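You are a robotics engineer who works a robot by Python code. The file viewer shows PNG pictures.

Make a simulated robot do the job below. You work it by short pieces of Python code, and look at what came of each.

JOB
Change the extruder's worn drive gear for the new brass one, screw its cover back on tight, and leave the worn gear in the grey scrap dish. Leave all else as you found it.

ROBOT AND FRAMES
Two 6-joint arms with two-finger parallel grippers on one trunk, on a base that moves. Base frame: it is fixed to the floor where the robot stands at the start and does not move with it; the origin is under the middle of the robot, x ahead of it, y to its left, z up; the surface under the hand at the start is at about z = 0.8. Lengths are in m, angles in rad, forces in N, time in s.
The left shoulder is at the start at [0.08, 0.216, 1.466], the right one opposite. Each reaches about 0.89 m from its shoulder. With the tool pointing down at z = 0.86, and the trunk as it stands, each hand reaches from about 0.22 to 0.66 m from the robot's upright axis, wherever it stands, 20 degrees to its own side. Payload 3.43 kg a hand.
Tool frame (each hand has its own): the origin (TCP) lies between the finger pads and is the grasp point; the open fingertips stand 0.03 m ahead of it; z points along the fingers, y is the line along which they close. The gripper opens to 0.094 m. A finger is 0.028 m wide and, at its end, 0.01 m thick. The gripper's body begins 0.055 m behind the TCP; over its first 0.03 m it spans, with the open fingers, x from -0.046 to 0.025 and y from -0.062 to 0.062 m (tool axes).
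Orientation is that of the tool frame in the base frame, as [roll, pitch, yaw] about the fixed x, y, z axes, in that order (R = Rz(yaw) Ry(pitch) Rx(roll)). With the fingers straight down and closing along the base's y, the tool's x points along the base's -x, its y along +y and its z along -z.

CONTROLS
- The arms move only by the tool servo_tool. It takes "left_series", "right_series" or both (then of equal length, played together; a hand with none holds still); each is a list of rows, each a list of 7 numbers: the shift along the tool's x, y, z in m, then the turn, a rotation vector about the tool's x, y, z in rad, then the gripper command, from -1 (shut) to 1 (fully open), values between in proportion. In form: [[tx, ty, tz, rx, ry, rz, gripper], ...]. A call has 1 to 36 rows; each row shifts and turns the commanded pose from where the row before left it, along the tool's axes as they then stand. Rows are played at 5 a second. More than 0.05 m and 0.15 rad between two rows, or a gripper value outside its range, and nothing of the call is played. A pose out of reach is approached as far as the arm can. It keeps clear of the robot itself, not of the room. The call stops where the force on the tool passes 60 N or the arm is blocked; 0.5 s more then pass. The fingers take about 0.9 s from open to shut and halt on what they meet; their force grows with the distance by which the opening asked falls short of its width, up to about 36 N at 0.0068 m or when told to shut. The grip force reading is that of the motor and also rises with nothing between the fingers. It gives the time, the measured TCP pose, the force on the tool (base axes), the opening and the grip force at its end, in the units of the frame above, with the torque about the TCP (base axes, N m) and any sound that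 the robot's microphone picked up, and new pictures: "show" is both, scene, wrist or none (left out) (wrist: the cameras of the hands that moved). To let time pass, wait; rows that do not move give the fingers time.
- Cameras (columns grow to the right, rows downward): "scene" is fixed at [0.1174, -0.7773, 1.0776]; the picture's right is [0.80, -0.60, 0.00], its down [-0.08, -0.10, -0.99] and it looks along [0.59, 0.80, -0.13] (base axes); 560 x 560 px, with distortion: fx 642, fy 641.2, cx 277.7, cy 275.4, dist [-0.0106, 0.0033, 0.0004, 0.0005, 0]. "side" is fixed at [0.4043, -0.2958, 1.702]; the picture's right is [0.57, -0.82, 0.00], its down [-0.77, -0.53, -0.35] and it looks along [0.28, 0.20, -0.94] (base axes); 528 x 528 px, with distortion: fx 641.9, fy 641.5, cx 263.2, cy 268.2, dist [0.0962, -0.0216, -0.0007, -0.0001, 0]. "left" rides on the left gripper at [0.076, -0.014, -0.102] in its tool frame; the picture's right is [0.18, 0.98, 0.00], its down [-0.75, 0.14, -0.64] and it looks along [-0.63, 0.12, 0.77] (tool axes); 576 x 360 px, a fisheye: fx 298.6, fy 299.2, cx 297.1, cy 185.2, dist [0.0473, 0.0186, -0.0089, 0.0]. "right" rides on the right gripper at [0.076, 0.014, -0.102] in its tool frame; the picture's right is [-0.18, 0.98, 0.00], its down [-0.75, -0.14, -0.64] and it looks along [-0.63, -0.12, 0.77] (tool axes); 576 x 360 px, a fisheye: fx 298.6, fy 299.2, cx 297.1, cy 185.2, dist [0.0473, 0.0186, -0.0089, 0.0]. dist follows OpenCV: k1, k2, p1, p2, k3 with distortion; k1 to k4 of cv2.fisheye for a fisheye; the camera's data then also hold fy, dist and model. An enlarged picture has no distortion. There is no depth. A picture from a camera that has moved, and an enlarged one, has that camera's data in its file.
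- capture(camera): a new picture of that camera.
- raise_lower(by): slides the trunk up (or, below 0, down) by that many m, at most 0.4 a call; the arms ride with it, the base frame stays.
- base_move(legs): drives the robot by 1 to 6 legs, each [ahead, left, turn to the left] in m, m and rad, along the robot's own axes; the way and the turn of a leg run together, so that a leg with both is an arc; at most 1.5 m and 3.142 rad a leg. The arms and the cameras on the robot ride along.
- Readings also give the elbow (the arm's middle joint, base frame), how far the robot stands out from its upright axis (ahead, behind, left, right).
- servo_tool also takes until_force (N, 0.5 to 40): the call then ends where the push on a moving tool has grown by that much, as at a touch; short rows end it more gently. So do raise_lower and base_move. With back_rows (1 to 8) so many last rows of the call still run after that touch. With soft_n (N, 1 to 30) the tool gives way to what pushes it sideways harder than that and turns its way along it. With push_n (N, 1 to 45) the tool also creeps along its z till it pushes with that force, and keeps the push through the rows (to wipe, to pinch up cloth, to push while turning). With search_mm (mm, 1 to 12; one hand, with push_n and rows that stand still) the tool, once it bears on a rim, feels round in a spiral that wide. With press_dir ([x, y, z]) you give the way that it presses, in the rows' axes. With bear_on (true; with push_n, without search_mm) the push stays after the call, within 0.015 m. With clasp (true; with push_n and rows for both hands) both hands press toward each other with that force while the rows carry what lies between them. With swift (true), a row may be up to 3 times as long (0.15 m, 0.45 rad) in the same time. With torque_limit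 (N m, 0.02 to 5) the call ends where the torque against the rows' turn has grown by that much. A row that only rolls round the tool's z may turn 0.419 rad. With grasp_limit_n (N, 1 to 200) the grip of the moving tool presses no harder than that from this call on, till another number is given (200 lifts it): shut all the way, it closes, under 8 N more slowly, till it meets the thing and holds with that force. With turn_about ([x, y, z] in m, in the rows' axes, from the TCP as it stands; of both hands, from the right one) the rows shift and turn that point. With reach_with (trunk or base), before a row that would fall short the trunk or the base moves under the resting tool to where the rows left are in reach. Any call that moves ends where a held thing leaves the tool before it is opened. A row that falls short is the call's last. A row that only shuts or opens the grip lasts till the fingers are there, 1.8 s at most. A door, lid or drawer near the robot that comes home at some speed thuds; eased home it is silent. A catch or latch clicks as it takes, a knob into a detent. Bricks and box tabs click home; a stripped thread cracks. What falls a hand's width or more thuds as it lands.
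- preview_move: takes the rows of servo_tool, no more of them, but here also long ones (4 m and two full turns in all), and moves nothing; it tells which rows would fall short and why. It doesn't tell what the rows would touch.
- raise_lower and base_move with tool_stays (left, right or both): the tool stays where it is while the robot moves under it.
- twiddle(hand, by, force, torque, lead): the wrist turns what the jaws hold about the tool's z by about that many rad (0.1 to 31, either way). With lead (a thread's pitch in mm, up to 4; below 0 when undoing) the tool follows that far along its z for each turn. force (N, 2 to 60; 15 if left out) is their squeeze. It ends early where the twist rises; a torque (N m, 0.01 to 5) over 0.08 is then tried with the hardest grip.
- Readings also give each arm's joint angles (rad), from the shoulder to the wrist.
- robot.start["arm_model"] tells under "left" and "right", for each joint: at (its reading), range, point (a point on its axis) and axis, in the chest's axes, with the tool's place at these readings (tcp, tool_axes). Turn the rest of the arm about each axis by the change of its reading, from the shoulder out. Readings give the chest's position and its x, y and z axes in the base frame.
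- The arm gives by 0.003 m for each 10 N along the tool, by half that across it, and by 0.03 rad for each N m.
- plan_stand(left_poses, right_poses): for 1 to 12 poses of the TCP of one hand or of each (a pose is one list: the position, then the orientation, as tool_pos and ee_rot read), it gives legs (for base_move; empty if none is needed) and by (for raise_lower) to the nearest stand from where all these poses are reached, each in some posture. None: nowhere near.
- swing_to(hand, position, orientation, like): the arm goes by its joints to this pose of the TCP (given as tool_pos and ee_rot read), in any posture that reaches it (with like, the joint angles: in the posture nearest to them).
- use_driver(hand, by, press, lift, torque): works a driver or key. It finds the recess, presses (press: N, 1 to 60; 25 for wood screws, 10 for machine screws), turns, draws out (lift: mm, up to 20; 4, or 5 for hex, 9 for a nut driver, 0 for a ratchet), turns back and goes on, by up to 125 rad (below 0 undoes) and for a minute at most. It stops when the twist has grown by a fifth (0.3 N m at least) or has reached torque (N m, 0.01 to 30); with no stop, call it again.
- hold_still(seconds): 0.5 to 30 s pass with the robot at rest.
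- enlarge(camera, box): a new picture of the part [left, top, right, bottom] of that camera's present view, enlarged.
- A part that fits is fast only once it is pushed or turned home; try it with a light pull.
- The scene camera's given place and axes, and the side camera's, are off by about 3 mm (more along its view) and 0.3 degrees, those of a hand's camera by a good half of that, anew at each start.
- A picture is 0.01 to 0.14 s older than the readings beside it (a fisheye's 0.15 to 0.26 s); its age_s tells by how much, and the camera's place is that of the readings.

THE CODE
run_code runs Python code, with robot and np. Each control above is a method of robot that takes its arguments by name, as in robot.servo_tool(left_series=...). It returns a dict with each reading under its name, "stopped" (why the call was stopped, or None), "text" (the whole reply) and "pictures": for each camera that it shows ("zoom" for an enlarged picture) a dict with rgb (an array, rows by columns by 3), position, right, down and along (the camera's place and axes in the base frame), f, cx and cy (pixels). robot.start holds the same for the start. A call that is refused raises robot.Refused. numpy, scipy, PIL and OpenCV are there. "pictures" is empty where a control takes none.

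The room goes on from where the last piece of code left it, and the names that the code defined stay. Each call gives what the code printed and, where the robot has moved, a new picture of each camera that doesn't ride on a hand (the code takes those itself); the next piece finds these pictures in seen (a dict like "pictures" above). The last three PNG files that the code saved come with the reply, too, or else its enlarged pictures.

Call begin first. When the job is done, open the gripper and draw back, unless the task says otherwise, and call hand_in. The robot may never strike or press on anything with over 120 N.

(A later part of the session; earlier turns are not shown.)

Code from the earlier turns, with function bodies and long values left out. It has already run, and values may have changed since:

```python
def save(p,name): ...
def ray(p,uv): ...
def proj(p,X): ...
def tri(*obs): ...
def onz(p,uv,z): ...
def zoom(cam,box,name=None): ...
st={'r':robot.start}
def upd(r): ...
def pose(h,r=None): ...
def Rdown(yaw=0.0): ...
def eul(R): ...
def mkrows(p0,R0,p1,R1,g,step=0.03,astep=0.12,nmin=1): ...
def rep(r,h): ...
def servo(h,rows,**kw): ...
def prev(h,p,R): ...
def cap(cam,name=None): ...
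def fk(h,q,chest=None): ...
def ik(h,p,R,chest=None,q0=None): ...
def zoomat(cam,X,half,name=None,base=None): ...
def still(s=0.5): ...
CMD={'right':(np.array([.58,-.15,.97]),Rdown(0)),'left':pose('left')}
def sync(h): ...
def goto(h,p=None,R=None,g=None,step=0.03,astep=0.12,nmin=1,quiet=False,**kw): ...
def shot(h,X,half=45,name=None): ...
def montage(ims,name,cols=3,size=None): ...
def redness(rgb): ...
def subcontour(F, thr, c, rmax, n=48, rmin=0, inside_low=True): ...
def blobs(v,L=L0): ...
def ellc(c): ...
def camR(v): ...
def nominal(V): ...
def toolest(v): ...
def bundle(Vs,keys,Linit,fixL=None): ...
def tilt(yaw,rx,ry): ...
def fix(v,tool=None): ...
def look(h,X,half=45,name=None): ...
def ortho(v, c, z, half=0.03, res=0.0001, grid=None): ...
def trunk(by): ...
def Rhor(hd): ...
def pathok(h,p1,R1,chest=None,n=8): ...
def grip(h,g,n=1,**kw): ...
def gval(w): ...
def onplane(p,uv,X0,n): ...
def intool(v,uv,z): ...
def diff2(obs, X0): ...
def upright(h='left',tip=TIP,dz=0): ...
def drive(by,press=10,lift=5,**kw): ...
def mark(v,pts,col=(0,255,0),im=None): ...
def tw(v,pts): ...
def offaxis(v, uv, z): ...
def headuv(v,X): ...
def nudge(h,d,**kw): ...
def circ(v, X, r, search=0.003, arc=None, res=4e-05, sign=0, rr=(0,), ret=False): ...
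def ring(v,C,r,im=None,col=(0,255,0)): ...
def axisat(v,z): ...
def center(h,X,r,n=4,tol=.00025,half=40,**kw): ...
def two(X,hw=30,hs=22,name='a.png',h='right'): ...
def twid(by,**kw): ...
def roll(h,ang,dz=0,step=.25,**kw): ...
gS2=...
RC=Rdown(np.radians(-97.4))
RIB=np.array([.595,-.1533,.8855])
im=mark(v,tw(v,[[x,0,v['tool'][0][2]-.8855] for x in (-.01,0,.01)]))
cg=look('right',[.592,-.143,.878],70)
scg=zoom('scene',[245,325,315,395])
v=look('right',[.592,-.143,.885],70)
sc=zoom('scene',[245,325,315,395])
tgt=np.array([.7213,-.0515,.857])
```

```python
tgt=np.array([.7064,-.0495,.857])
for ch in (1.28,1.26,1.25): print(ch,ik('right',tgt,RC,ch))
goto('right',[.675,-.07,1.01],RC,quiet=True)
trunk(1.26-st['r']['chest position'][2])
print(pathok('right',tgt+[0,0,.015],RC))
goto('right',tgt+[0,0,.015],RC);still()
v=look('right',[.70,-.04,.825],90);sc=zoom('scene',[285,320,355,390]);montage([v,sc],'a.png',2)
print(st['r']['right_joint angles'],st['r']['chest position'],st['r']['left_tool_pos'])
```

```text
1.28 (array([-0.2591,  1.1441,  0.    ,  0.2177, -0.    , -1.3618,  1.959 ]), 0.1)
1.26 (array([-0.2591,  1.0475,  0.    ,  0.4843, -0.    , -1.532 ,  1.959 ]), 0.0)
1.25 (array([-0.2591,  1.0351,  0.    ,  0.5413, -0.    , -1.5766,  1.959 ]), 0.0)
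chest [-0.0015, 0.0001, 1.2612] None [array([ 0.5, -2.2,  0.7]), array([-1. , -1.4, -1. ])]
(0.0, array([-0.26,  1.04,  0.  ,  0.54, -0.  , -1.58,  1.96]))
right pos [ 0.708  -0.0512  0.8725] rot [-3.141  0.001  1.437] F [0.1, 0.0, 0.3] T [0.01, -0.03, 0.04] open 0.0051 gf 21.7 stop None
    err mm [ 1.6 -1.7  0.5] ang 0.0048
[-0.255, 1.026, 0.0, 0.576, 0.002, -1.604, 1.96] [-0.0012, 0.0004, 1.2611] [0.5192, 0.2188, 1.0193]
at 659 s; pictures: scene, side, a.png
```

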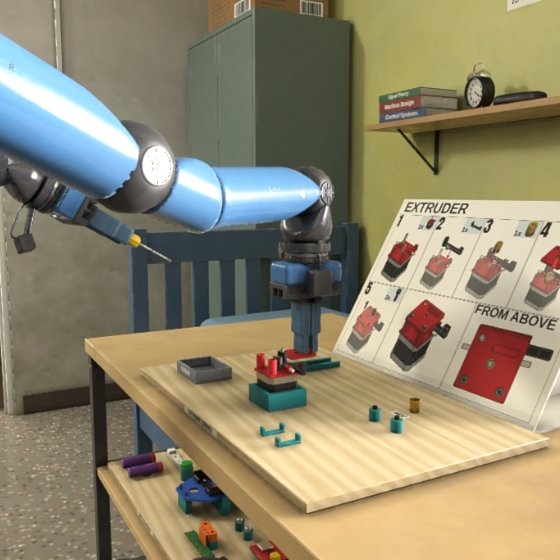

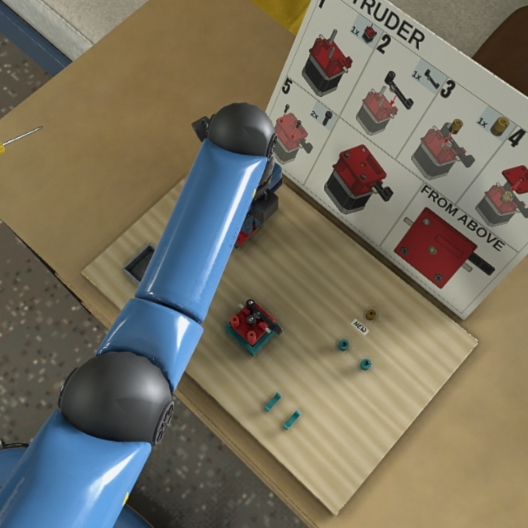

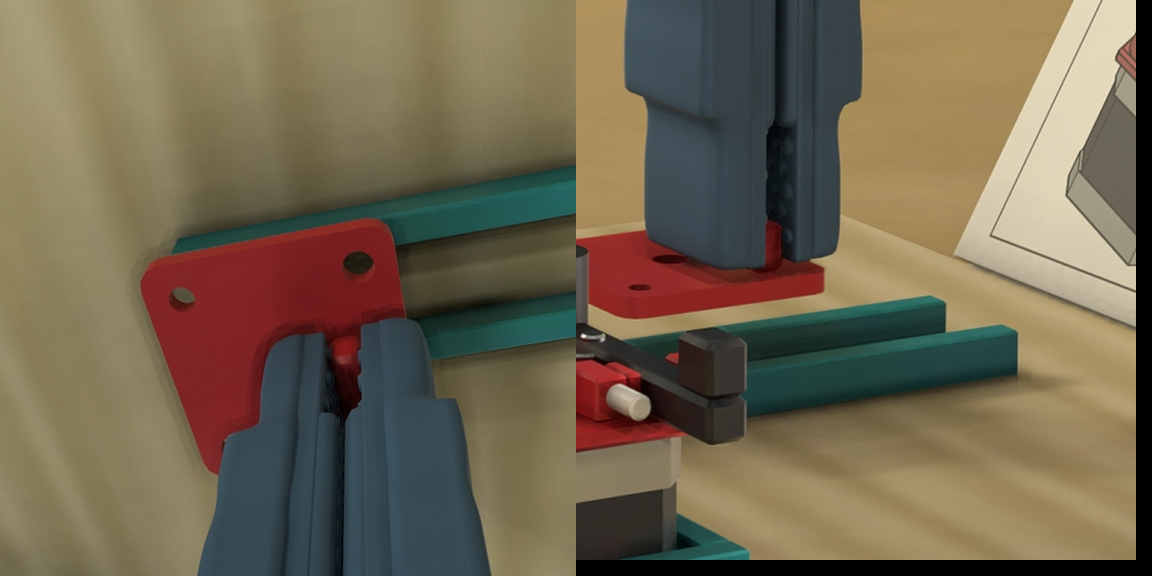

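```python
nudge('right',[-.0005,.001,-.009],step=.003,until_force=2.5)
r=nudge('right',[0,0,-.012],step=.001,until_force=2.5,quiet=False);r=still();rep(r,'right')
cr=look('right',[.70,-.04,.825],90)
CR=pose('right')
if r['right_tool_pos'][2]<.860:
    grip('right',gval(.02),2)
    nudge('right',[0,0,.02],step=.004);still()
v=look('right',[.70,-.04,.825],90);sc=zoom('scene',[285,320,355,390]);montage([cr,v,sc],'a.png',3,480)
```

```text
right pos [ 0.7087 -0.0495  0.8568] rot [-3.141 -0.002  1.437] F [1.1, 0.3, 1.6] T [-0.02, -0.05, 0.0] open 0.0051 gf 22.0 stop stopped in row 10 (right hand): the force on the tool changed by as much as was asked; the commanded pose now lies on the row's line, as far along as the tool got
    err mm [ 2.8 -1.   5.8] ang 0.0051
right pos [ 0.7064 -0.0502  0.8567] rot [ 3.141 -0.001  1.44 ] F [-0.1, -0.1, 0.6] T [-0.02, 0.0, -0.01] open 0.0051 gf 21.6 stop None
right pos [ 0.7065 -0.0502  0.8563] rot [ 3.141 -0.003  1.437] F [0.1, -0.7, 0.5] T [-0.03, -0.02, -0.01] open 0.0198 gf 0.0 stop None
at 667 s; pictures: scene, side, a.png
```

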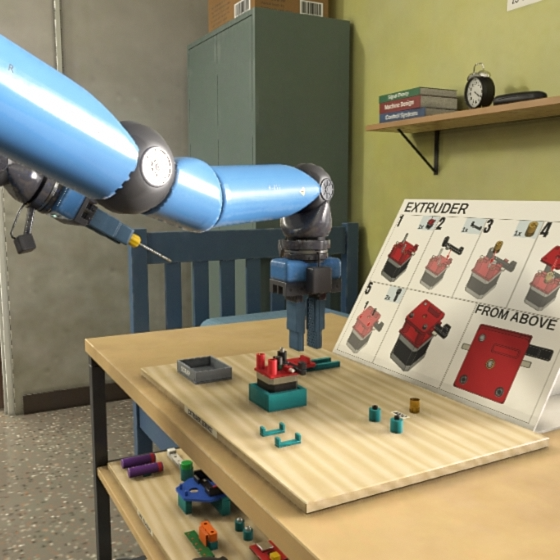

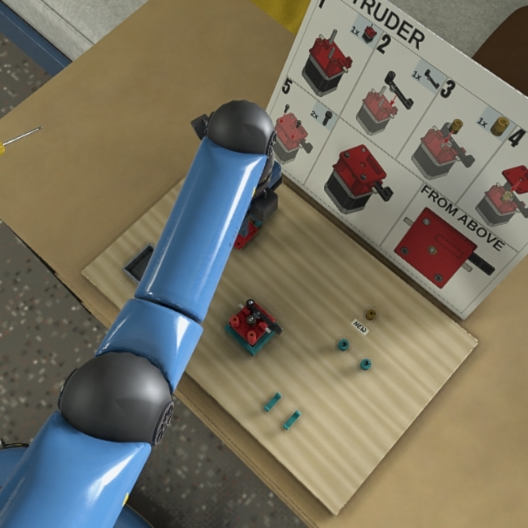

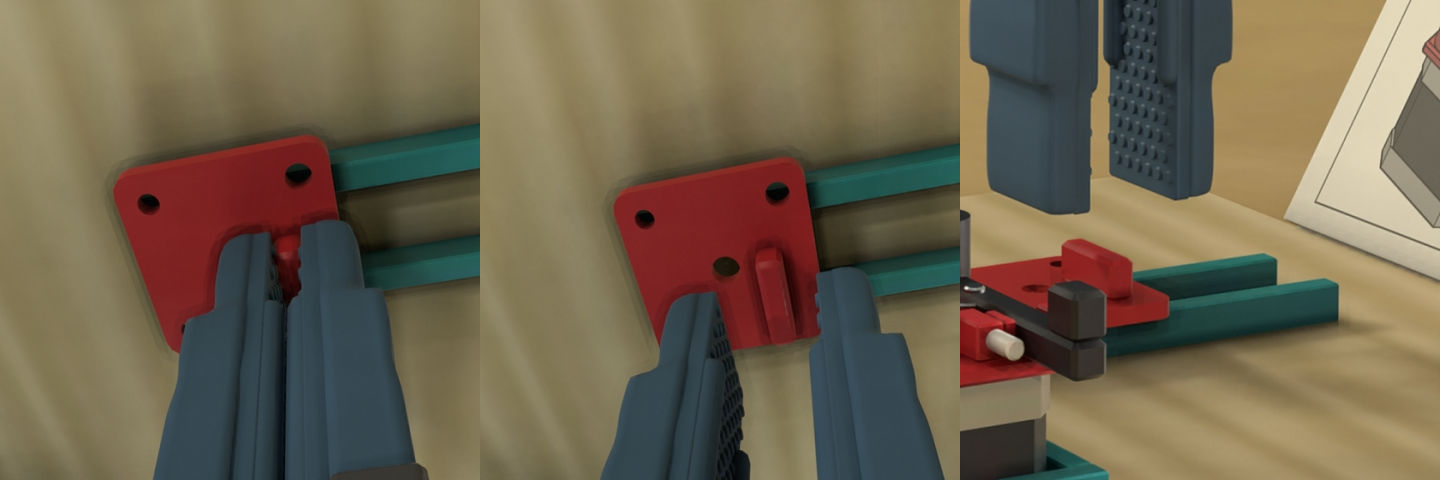

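```python
trunk(1.38-st['r']['chest position'][2])
E=np.array([.5848,-.145,.868])
goto('right',[.62,-.13,.96],Rdown(np.radians(-90)),g=gval(.07),quiet=True)
VO=[]
for yaw,dx,dy in [(-97,0,0),(-7,0.0,0),(-7,.055,0),(83,0,0)]:
    goto('right',[E[0]+dx,E[1]+dy,.93],Rdown(np.radians(yaw)),quiet=True);still()
    VO.append(look('right',E,55))
montage(VO,'a.png',2)
zoom('scene',[245,335,305,395],'b.png')
```

```text
chest [0.0009, 0.0003, 1.3785] None [array([-1.9, -1.8,  0. ]), array([-0.9, -2.2, -0.3])]
at 681 s; pictures: scene, side, a.png, b.png
```

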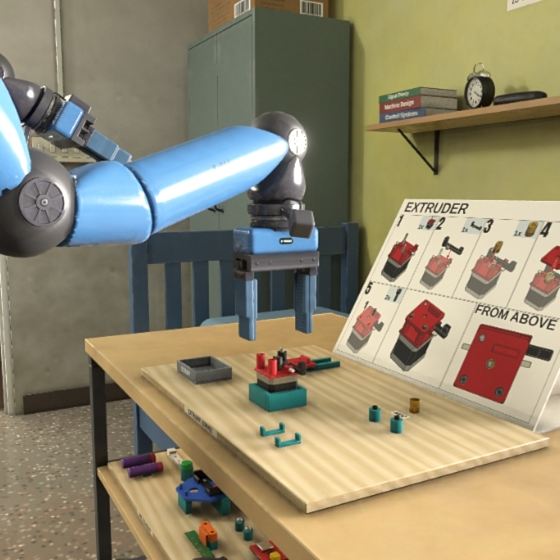

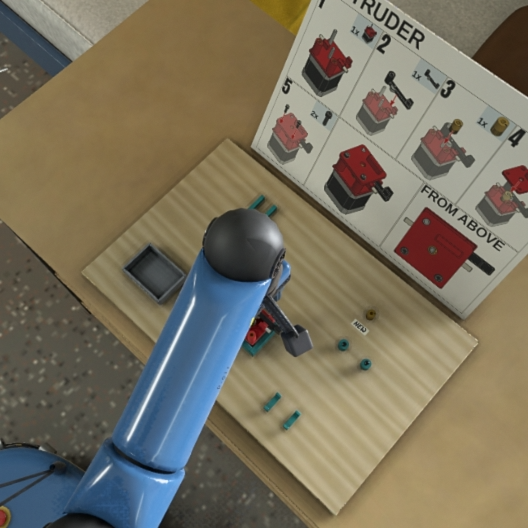

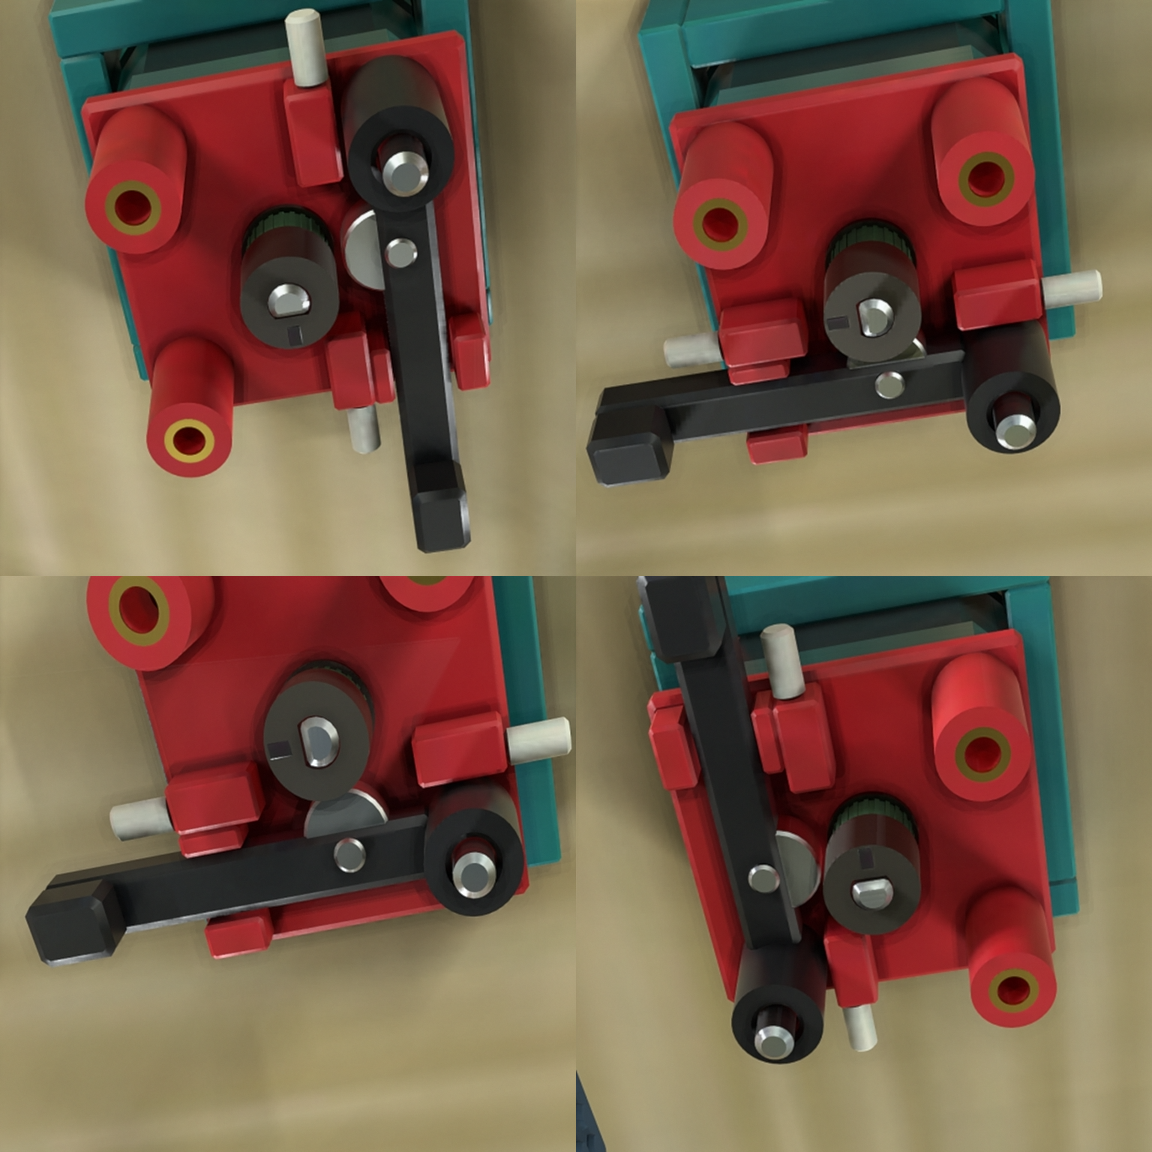

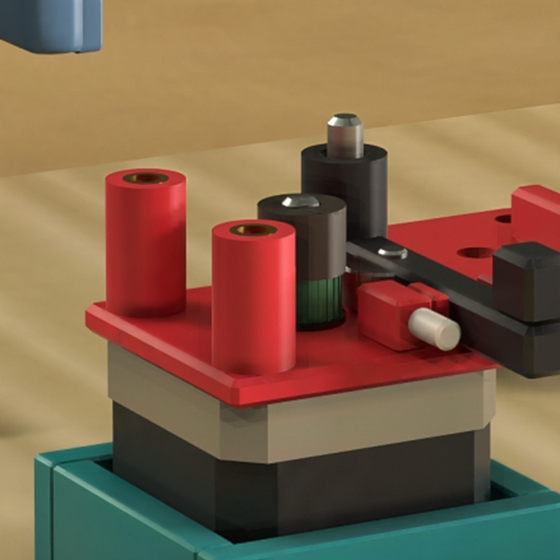

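```python
def t4(*uv):
    obs=[(VO[i],(p[0]-576*(i%2),p[1]-576*(i//2))) for i,p in enumerate(uv) if p is not None];return tri(*obs)
M={}
for n,uv in dict(A=[(133,207),(987,179),None,(1013,989)],B=[(189,441),(720,224),(140,609),(983,754)],P=[(405,175),(1016,432),(474,877),(773,1043)],G=[(290,300),(872,317),(317,743),(872,890)],idl=[(401,253),(890,385),(349,857),(763,879)],knob=[(443,526),(630,463),(72,934),(682,620)],hub=[(402,160),(1013,409),(474,866),(778,1024)],guide1=[(319,160),(997,308),(459,758),(856,988)],guide2=[(354,388),(766,345),(214,807),(808,750)],mark=[(294,335),(838,323),(279,750),(867,859)]).items():
    M[n],e=t4(*uv);print(n,M[n],e)
for n,r in (('A',.0055),('B',.0055),('G',.006),('hub',.006)):
    print(n,[ (np.round(c[0][:2],4),round(c[1],4)) for c in [circ(v,M[n],r,search=.001,arc=100,rr=np.arange(-.0008,.00081,.0001),ret=True) for v in (VO[0],VO[1],VO[3])]])
montage([ortho(VO[2],M['G'],M['G'][2],.028,.0001),ortho(VO[1],M['G'],M['G'][2],.028,.0001)],'a.png',2)
```

```text
A [ 0.5722 -0.1269  0.8744] [0.77, 0.76, 0.22]
B [ 0.5677 -0.1573  0.8745] [0.74, 0.98, 0.59, 0.16]
P [ 0.6023 -0.1312  0.8788] [0.78, 0.79, 0.46, 0.31]
G [ 0.5852 -0.1443  0.8722] [0.87, 1.01, 0.56, 0.08]
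idl [ 0.5992 -0.1461  0.8641] [0.81, 0.84, 0.49, 0.22]
knob [ 0.5951 -0.1806  0.8728] [0.51, 0.8, 0.45, 0.18]
hub [ 0.6022 -0.1311  0.874 ] [0.53, 0.53, 0.25, 0.12]
guide1 [ 0.5922 -0.13    0.8675] [0.57, 0.47, 0.43, 0.38]
guide2 [ 0.5884 -0.1602  0.8653] [0.4, 0.52, 0.55, 0.53]
mark [ 0.5844 -0.1485  0.8727] [0.87, 0.95, 0.54, 0.12]
A [(array([ 0.5718, -0.1263]), np.float64(0.0054)), (array([ 0.5728, -0.1275]), np.float64(0.0055)), (array([ 0.5721, -0.1269]), np.float64(0.0054))]
B [(array([ 0.5676, -0.1564]), np.float64(0.0054)), (array([ 0.5687, -0.158 ]), np.float64(0.0054)), (array([ 0.5679, -0.1575]), np.float64(0.0055))]
G [(array([ 0.5849, -0.1437]), np.float64(0.006)), (array([ 0.5861, -0.145 ]), np.float64(0.006)), (array([ 0.5854, -0.1444]), np.float64(0.006))]
hub [(array([ 0.6018, -0.1304]), np.float64(0.0059)), (array([ 0.6032, -0.1316]), np.float64(0.0059)), (array([ 0.6024, -0.1311]), np.float64(0.0059))]
at 681 s; pictures: a.png
```

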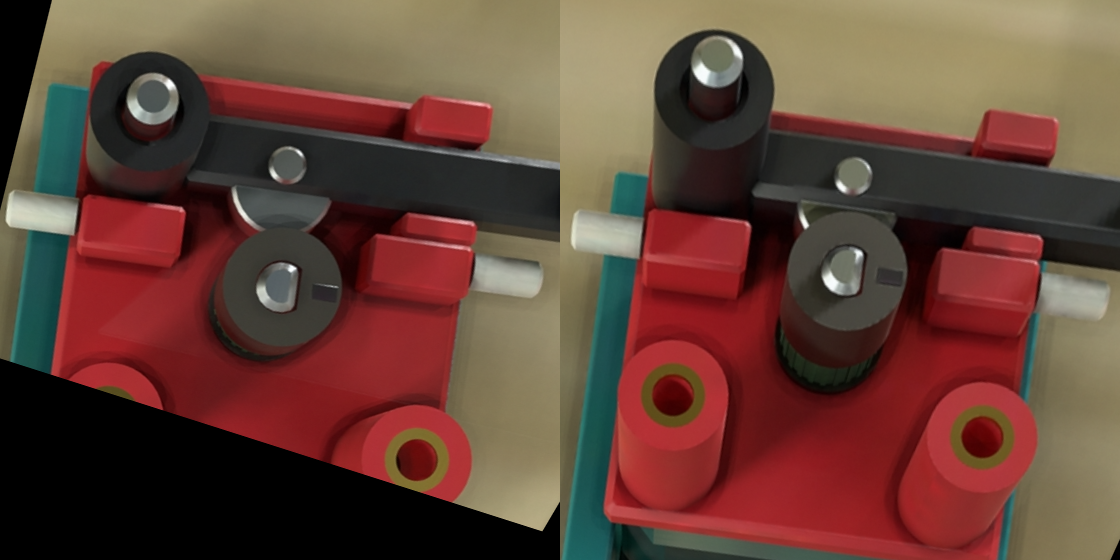

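```python
obs=[(-15.5,15.5,5.5),(-15.5,-15.5,5.5),(15.5,15.5,6.0),(14.5,-33,4.5),(14.5,-37,4.5)]
def clear(th,sh,w,T=10,W=14):
    # th: direction of closing axis in the extruder's frame; sh: shift across; w: half opening
    cy=np.array([np.cos(th),np.sin(th)]);cx=np.array([-np.sin(th),np.cos(th)]);out=[]
    for ox,oy,r in obs:
        a=abs(np.dot([ox,oy],cy));b=np.dot([ox,oy],cx)-sh
        da=max(w-a,a-(w+T),0);db=max(abs(b)-W,0);out.append(np.hypot(da,db)-r)
    return min(out)
for w in (6,7.5):
    print('half opening',w)
    for sh in (-12,-10,-8,-6,-3,0,3,6,8,10,12):
        c=[(clear(np.radians(t),sh,w),t) for t in range(0,180,1)];print('  shift',sh,np.round(max(c),2))
```

```text
half opening 6
  shift -12 [ -0. 135.]
  shift -10 [ -0. 135.]
  shift -8 [ -0. 135.]
  shift -6 [  0.3 135. ]
  shift -3 [  0.42 135.  ]
  shift 0 [  0.42 135.  ]
  shift 3 [  0.42 135.  ]
  shift 6 [  0.42 135.  ]
  shift 8 [  0.42 135.  ]
  shift 10 [  0.42 135.  ]
  shift 12 [  0.42 135.  ]
half opening 7.5
  shift -12 [ -1.08 135.  ]
  shift -10 [ -1.08 135.  ]
  shift -8 [ -1.08 135.  ]
  shift -6 [ -1.08 135.  ]
  shift -3 [ -1.08 135.  ]
  shift 0 [ -1.08 135.  ]
  shift 3 [ -1.08 135.  ]
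  shift 6 [ -1.08 135.  ]
  shift 8 [ -1.08 135.  ]
  shift 10 [ -1.08 135.  ]
  shift 12 [ -1.08 135.  ]
at 681 s; pictures: none, as the robot has not moved
```

```python
def Rt(hd,ph=45):
    # fingers point toward heading hd (deg), leaning ph from the vertical, camera on the upper side
    h=np.radians(hd);p=np.radians(ph);f=np.array([np.cos(h),np.sin(h),0])
    z=f*np.sin(p)+np.array([0,0,-np.cos(p)]);x=f*np.cos(p)+np.array([0,0,np.sin(p)])
    return np.array([x,np.cross(z,x),z]).T
COR=np.array([-.014,0,.030])
def tcpfor(corner,R): return np.array(corner)-R@COR
GC=np.array([.5853,-.1443,.872]);NG=np.array([.6985,-.2715,.8265])
print('new gear mark heading',np.degrees(np.arctan2(*(onz(gS2,(380,108),.827)-onz(gS2,(360,107),.827))[1::-1])), onz(gS2,(360,107),.827)+[-.001,.0035,0])
for ch in (1.44,1.40,1.36):
    for nm,c,hd in [('place',GC-[0,0,.006],-97.4),('placeup',GC+[0,0,.04],-97.4),('pick',NG-[0,0,.006],-54),('pickup',NG+[0,0,.08],-54),('dish',[.577,.016,.83],-97.4),('dish',[.577,.016,.83],-50)]:
        R=Rt(hd);q,e=ik('right',tcpfor(c,R),R,ch,q0=[-.3,.5,0,1.2,-.7,-1.6,-1]);print(ch,nm,np.round(q,2),e,np.round(fk('right',q,ch)[2][5],3))
```

```text
new gear mark heading -58.309569032982694 [ 0.7001 -0.2726  0.827 ]
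1.44 place [-0.41  0.86  0.    0.22 -0.65 -1.52 -0.86] 9.3 [0.595 0.006 1.049]
1.44 placeup [-0.41  0.74  0.    0.59 -0.67 -1.76 -1.02] 0.0 [0.605 0.011 1.088]
1.44 pick [-0.13  0.77  0.    0.22 -0.99 -0.81 -1.43] 6.9 [ 0.6   -0.149  1.001]
1.44 pickup [-0.13  0.54  0.    0.93 -0.75 -1.16 -1.87] 0.0 [ 0.607 -0.145  1.083]
1.44 dish [-0.64  0.87  0.    0.22 -0.52 -1.44 -0.7 ] 66.1 [0.534 0.121 1.055]
1.44 dish [-0.72  0.78  0.    0.22 -0.86 -1.19 -1.13] 0.8 [0.476 0.135 1.007]
1.4 place [-0.41  0.76  0.    0.54 -0.66 -1.73 -1.  ] 0.0 [0.605 0.011 1.042]
1.4 placeup [-0.41  0.68  0.    0.83 -0.7  -1.9  -1.14] 0.0 [0.605 0.011 1.088]
1.4 pick [-0.13  0.61  0.    0.66 -0.82 -1.01 -1.7 ] 0.0 [ 0.607 -0.145  0.997]
1.4 pickup [-0.13  0.52  0.    1.1  -0.71 -1.26 -1.97] 0.0 [ 0.607 -0.145  1.083]
1.4 dish [-0.64  0.92  0.    0.22 -0.53 -1.54 -0.72] 50.8 [0.547 0.133 1.043]
1.4 dish [-0.72  0.58  0.    0.74 -0.8  -1.42 -1.38] 0.0 [0.477 0.136 1.006]
1.36 place [-0.41  0.69  0.    0.8  -0.69 -1.88 -1.12] 0.0 [0.605 0.011 1.042]
1.36 placeup [-0.41  0.67  0.    0.99 -0.73 -2.   -1.23] 0.0 [0.605 0.011 1.088]
1.36 pick [-0.13  0.55  0.    0.91 -0.75 -1.14 -1.85] 0.0 [ 0.607 -0.145  0.997]
1.36 pickup [-0.13  0.52  0.    1.22 -0.69 -1.36 -2.05] 0.0 [ 0.607 -0.145  1.083]
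1.36 dish [-0.64  0.97  0.    0.22 -0.53 -1.63 -0.74] 36.8 [0.56  0.144 1.032]
1.36 dish [-0.72  0.53  0.    0.96 -0.79 -1.54 -1.5 ] 0.0 [0.477 0.136 1.006]
at 681 s; pictures: none, as the robot has not moved
```

```python
goto('left',[.50,.30,1.15],quiet=True)
goto('right',[.59,-.14,.96],Rdown(0),quiet=True)
trunk(1.395-st['r']['chest position'][2])
RG=Rt(-97.4)
goto('right',[.59,-.135,.955],Rdown(np.radians(82.6)),g=gval(.016),quiet=True)
p=tcpfor(GC+[0,0,.03],RG);print(pathok('right',p,RG));t=prev('right',p,RG);print(t)
if 'fall short' not in t:
    goto('right',p,RG)
    goto('right',tcpfor(GC+[0,0,.008],RG),RG,step=.005,until_force=3);still()
    v=look('right',GC,45);w=st['r']['right_opening']/2
    im=mark(v,tw(v,[[-.014,y,.03] for y in (w,-w,0)]));c=tw(v,[COR])[0];im=mark(v,[[c[0],c[1],GC[2]]],(255,255,0),im)
    sc=zoom('scene',[245,325,315,395]);montage([im,sc],'a.png',2);print(c)
```

```text
chest [0.0004, 0.0007, 1.3959] None [array([-0.6,  0.3, -1.1]), array([-1.4, -2.2, -1.4])]
(0.0, array([-0.41,  0.68,  0.  ,  0.81, -0.69, -1.88, -1.12]))
every row is in reach
right pos [ 0.5856 -0.1342  0.9325] rot [-3.136 -0.79  -1.709] F [-0.3, -0.2, -0.3] T [0.0, -0.02, 0.03] open 0.0168 gf 0.0 stop None
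    err mm [-1.2 -1.1 -0.6] ang 0.0079
right pos [ 0.5855 -0.1334  0.9099] rot [-3.136 -0.789 -1.707] F [0.5, 0.8, 0.6] T [-0.03, -0.01, 0.0] open 0.0168 gf 0.0 stop None
    err mm [-1.3 -0.3 -1.2] ang 0.0062
[ 0.584  -0.1449  0.8792]
at 693 s; pictures: scene, side, a.png
```

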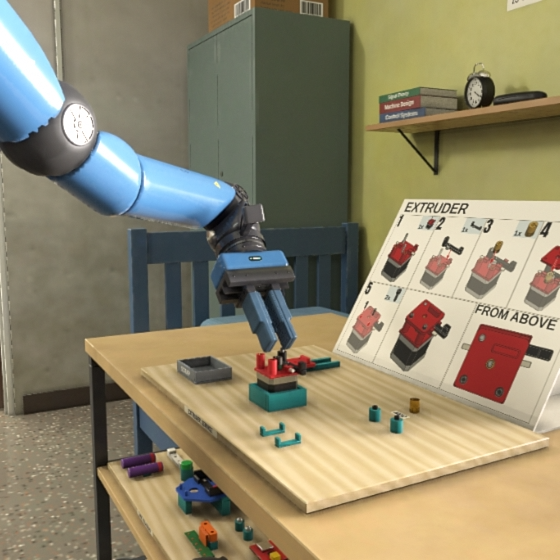

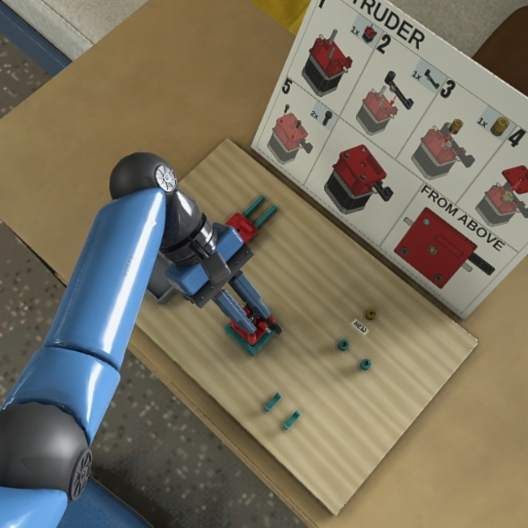

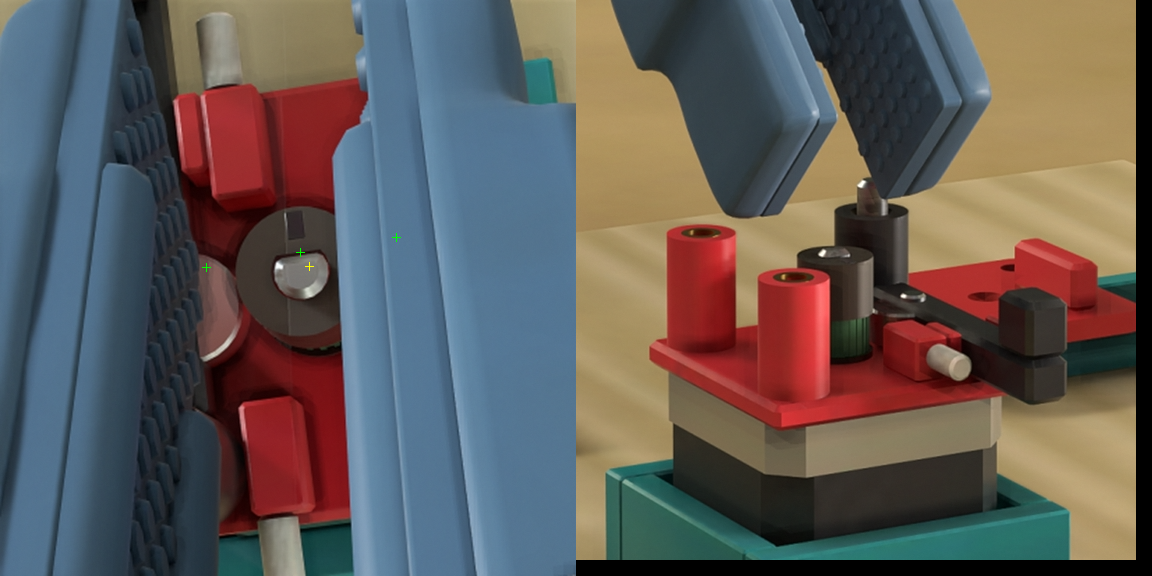

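```python
def cornerdrop(v,z): c=tw(v,[COR])[0];return np.array([c[0],c[1],z])
def gview(X,name='a.png',box=[245,325,315,395],half=45):
    v=look('right',X,half);c=tw(v,[COR])[0]
    im=mark(v,[cornerdrop(v,X[2])],(255,255,0));sc=zoom('scene',box);montage([im,sc],name,2);print('corner',c);return v,sc
d=onz(v,(301,271),GC[2])-cornerdrop(v,GC[2]);print(d)
r=nudge('right',[d[0],d[1],-.007],step=.002,until_force=2.5,quiet=False);still()
v,sc=gview(GC)
```

```text
[0.0008 0.0002 0.    ]
right pos [ 0.586  -0.1343  0.9036] rot [-3.136 -0.785 -1.705] F [-0.2, -0.8, -0.5] T [-0.01, 0.0, 0.01] open 0.0168 gf 0.0 stop None
    err mm [-1.6 -1.4 -0.5] ang 0.0041
corner [ 0.5852 -0.1447  0.8726]
at 695 s; pictures: scene, side, a.png
```

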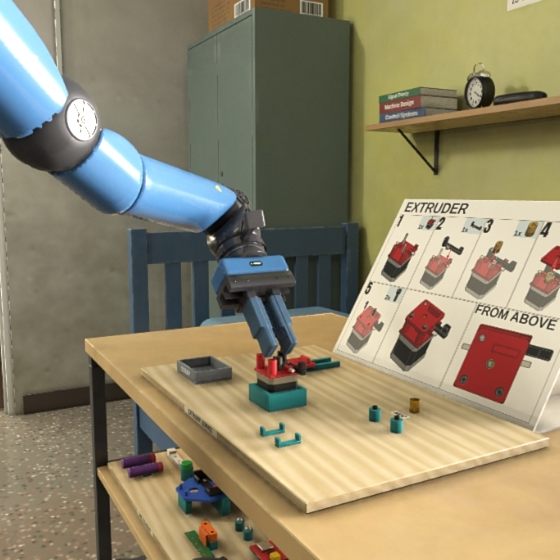

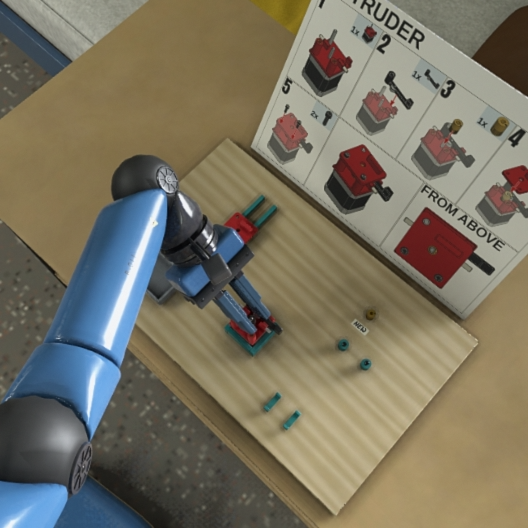

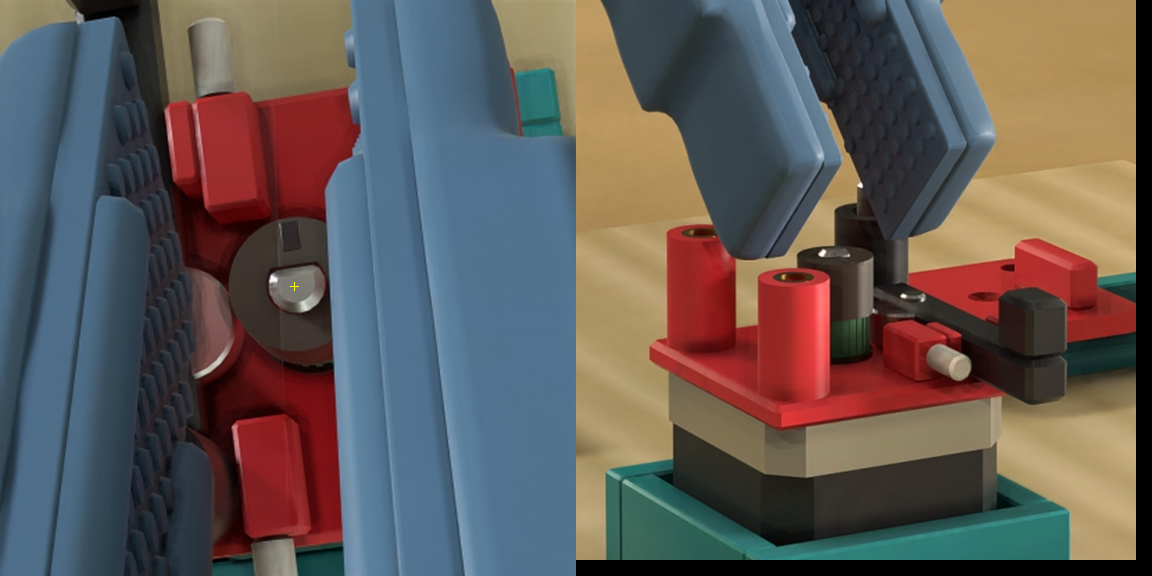

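```python
r=nudge('right',[0,0,-.0067],step=.0012,until_force=2.5,quiet=False);still()
v,sc=gview(GC,'b.png')
if not r['stopped']:
    r=grip('right',-1,2,grasp_limit_n=10)
    if r['right_opening']>.010: r=grip('right',-1,2,grasp_limit_n=200)
    r=still();rep(r,'right')
    og,ogs=gview(GC)
    GG=(CMD['right'][0].copy(),CMD['right'][1].copy())
```

```text
right pos [ 0.5857 -0.133   0.8967] rot [-3.136 -0.79  -1.706] F [-0.1, 0.1, -1.2] T [-0.01, -0.03, 0.0] open 0.0168 gf 0.1 stop None
    err mm [-1.9 -0.1 -0.7] ang 0.0064
corner [ 0.586  -0.1441  0.8652]
right pos [ 0.5877 -0.1332  0.8964] rot [-3.137 -0.787 -1.705] F [0.0, 0.0, 0.2] T [0.02, 0.01, -0.02] open 0.0113 gf 13.4 stop None
right pos [ 0.5877 -0.1333  0.8963] rot [-3.137 -0.787 -1.705] F [-0.3, 0.0, 0.0] T [0.02, -0.01, 0.01] open 0.0109 gf 36.1 stop None
right pos [ 0.5877 -0.1333  0.8963] rot [-3.137 -0.787 -1.705] F [0.2, 0.4, 0.3] T [-0.01, 0.0, -0.02] open 0.0109 gf 35.8 stop None
corner [ 0.5863 -0.1443  0.8649]
at 699 s; pictures: scene, side, b.png, a.png
```

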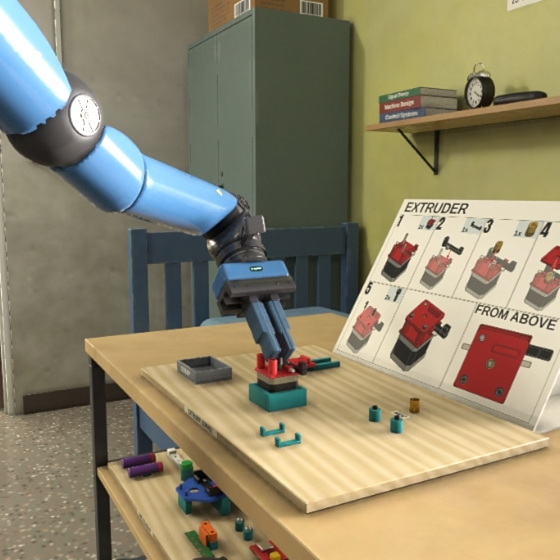

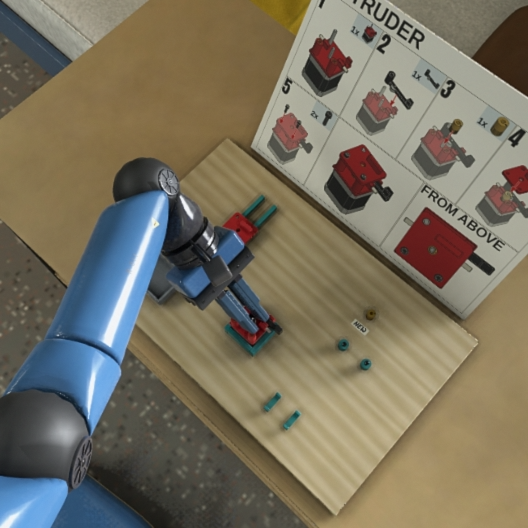

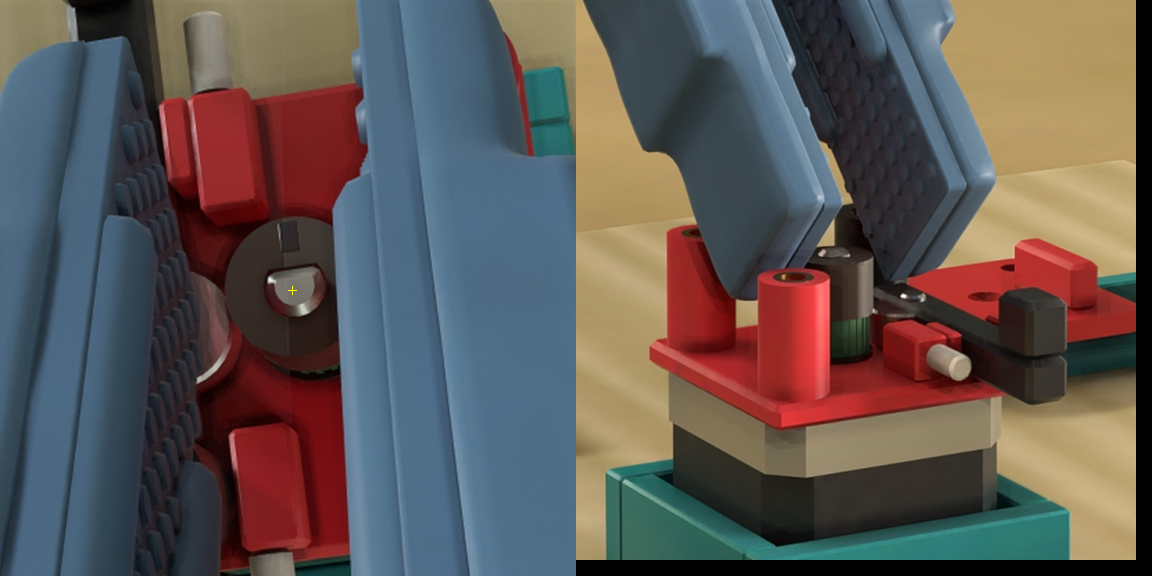

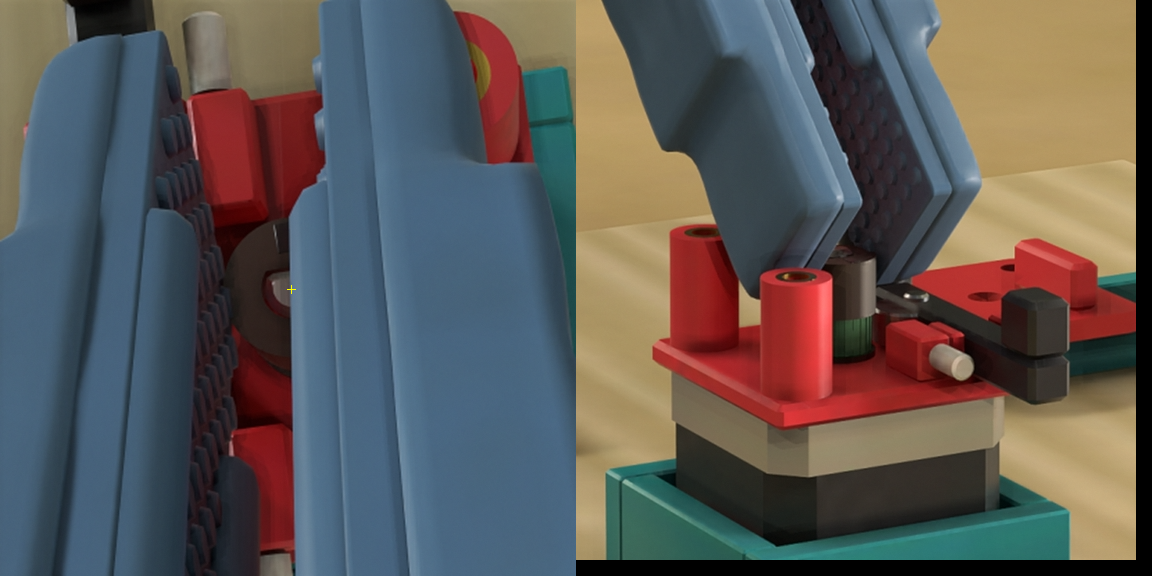

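```python
for i in range(3):
    r=nudge('right',[0,0,.0015],step=.0008,until_force=6);r=still();rep(r,'right')
    if abs(r['right_wrist_force'][2])>5: break
v,sc=gview(GC)
```

```text
right pos [ 0.5873 -0.1339  0.8981] rot [-3.137 -0.787 -1.705] F [0.6, 0.3, -1.2] T [-0.01, -0.01, 0.0] open 0.0109 gf 36.3 stop None
right pos [ 0.5869 -0.1342  0.9006] rot [-3.137 -0.786 -1.705] F [0.2, 0.6, -0.1] T [0.02, -0.03, -0.01] open 0.0109 gf 36.4 stop None
right pos [ 0.5863 -0.134   0.9021] rot [-3.133 -0.786 -1.704] F [0.7, 1.3, -0.3] T [0.04, -0.04, -0.01] open 0.0109 gf 36.2 stop None
corner [ 0.5853 -0.1441  0.8706]
at 703 s; pictures: scene, side, a.png
```

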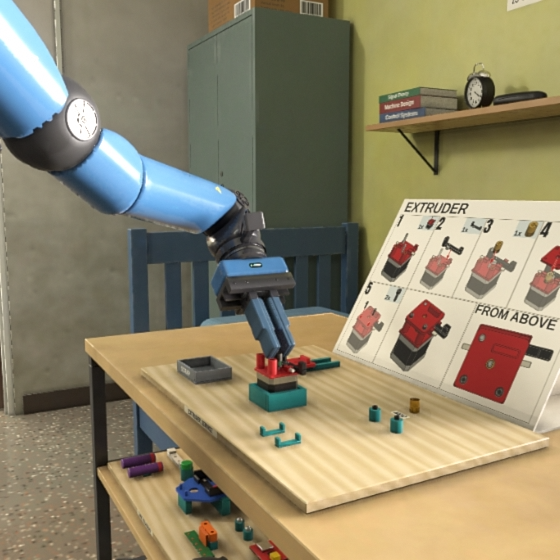

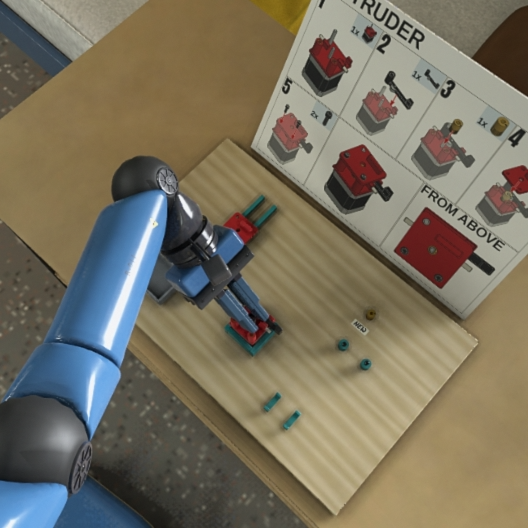

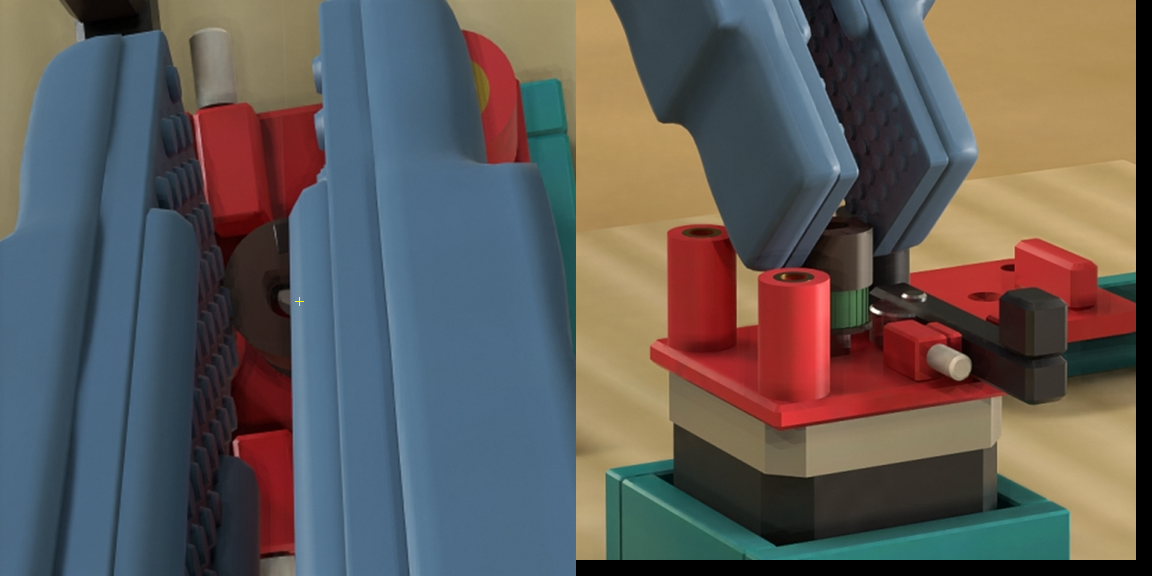

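```python
r=nudge('right',[0,0,.0105],step=.0012,until_force=4,quiet=False);still()
ref1=gview(GC,'b.png');zr1=zoom('scene',[262,338,298,374])
r=nudge('right',[0,0,.004],step=.0012,until_force=4,quiet=False);still()
ref2=gview(GC);zr2=zoom('scene',[262,338,298,374]);montage([zr1,zr2],'c.png',2)
```

```text
right pos [ 0.5858 -0.1334  0.911 ] rot [-3.135 -0.787 -1.705] F [0.1, 0.3, -0.4] T [0.02, 0.0, 0.0] open 0.0109 gf 36.2 stop None
    err mm [-1.8 -0.5 -1.4] ang 0.0049
corner [ 0.5855 -0.1439  0.8801]
right pos [ 0.5867 -0.1332  0.915 ] rot [-3.135 -0.787 -1.704] F [0.7, 0.1, 0.1] T [0.03, 0.01, -0.01] open 0.0109 gf 36.0 stop None
    err mm [-0.9 -0.3 -1.4] ang 0.005
corner [ 0.5851 -0.1441  0.8845]
at 707 s; pictures: scene, side, b.png, a.png, c.png
```

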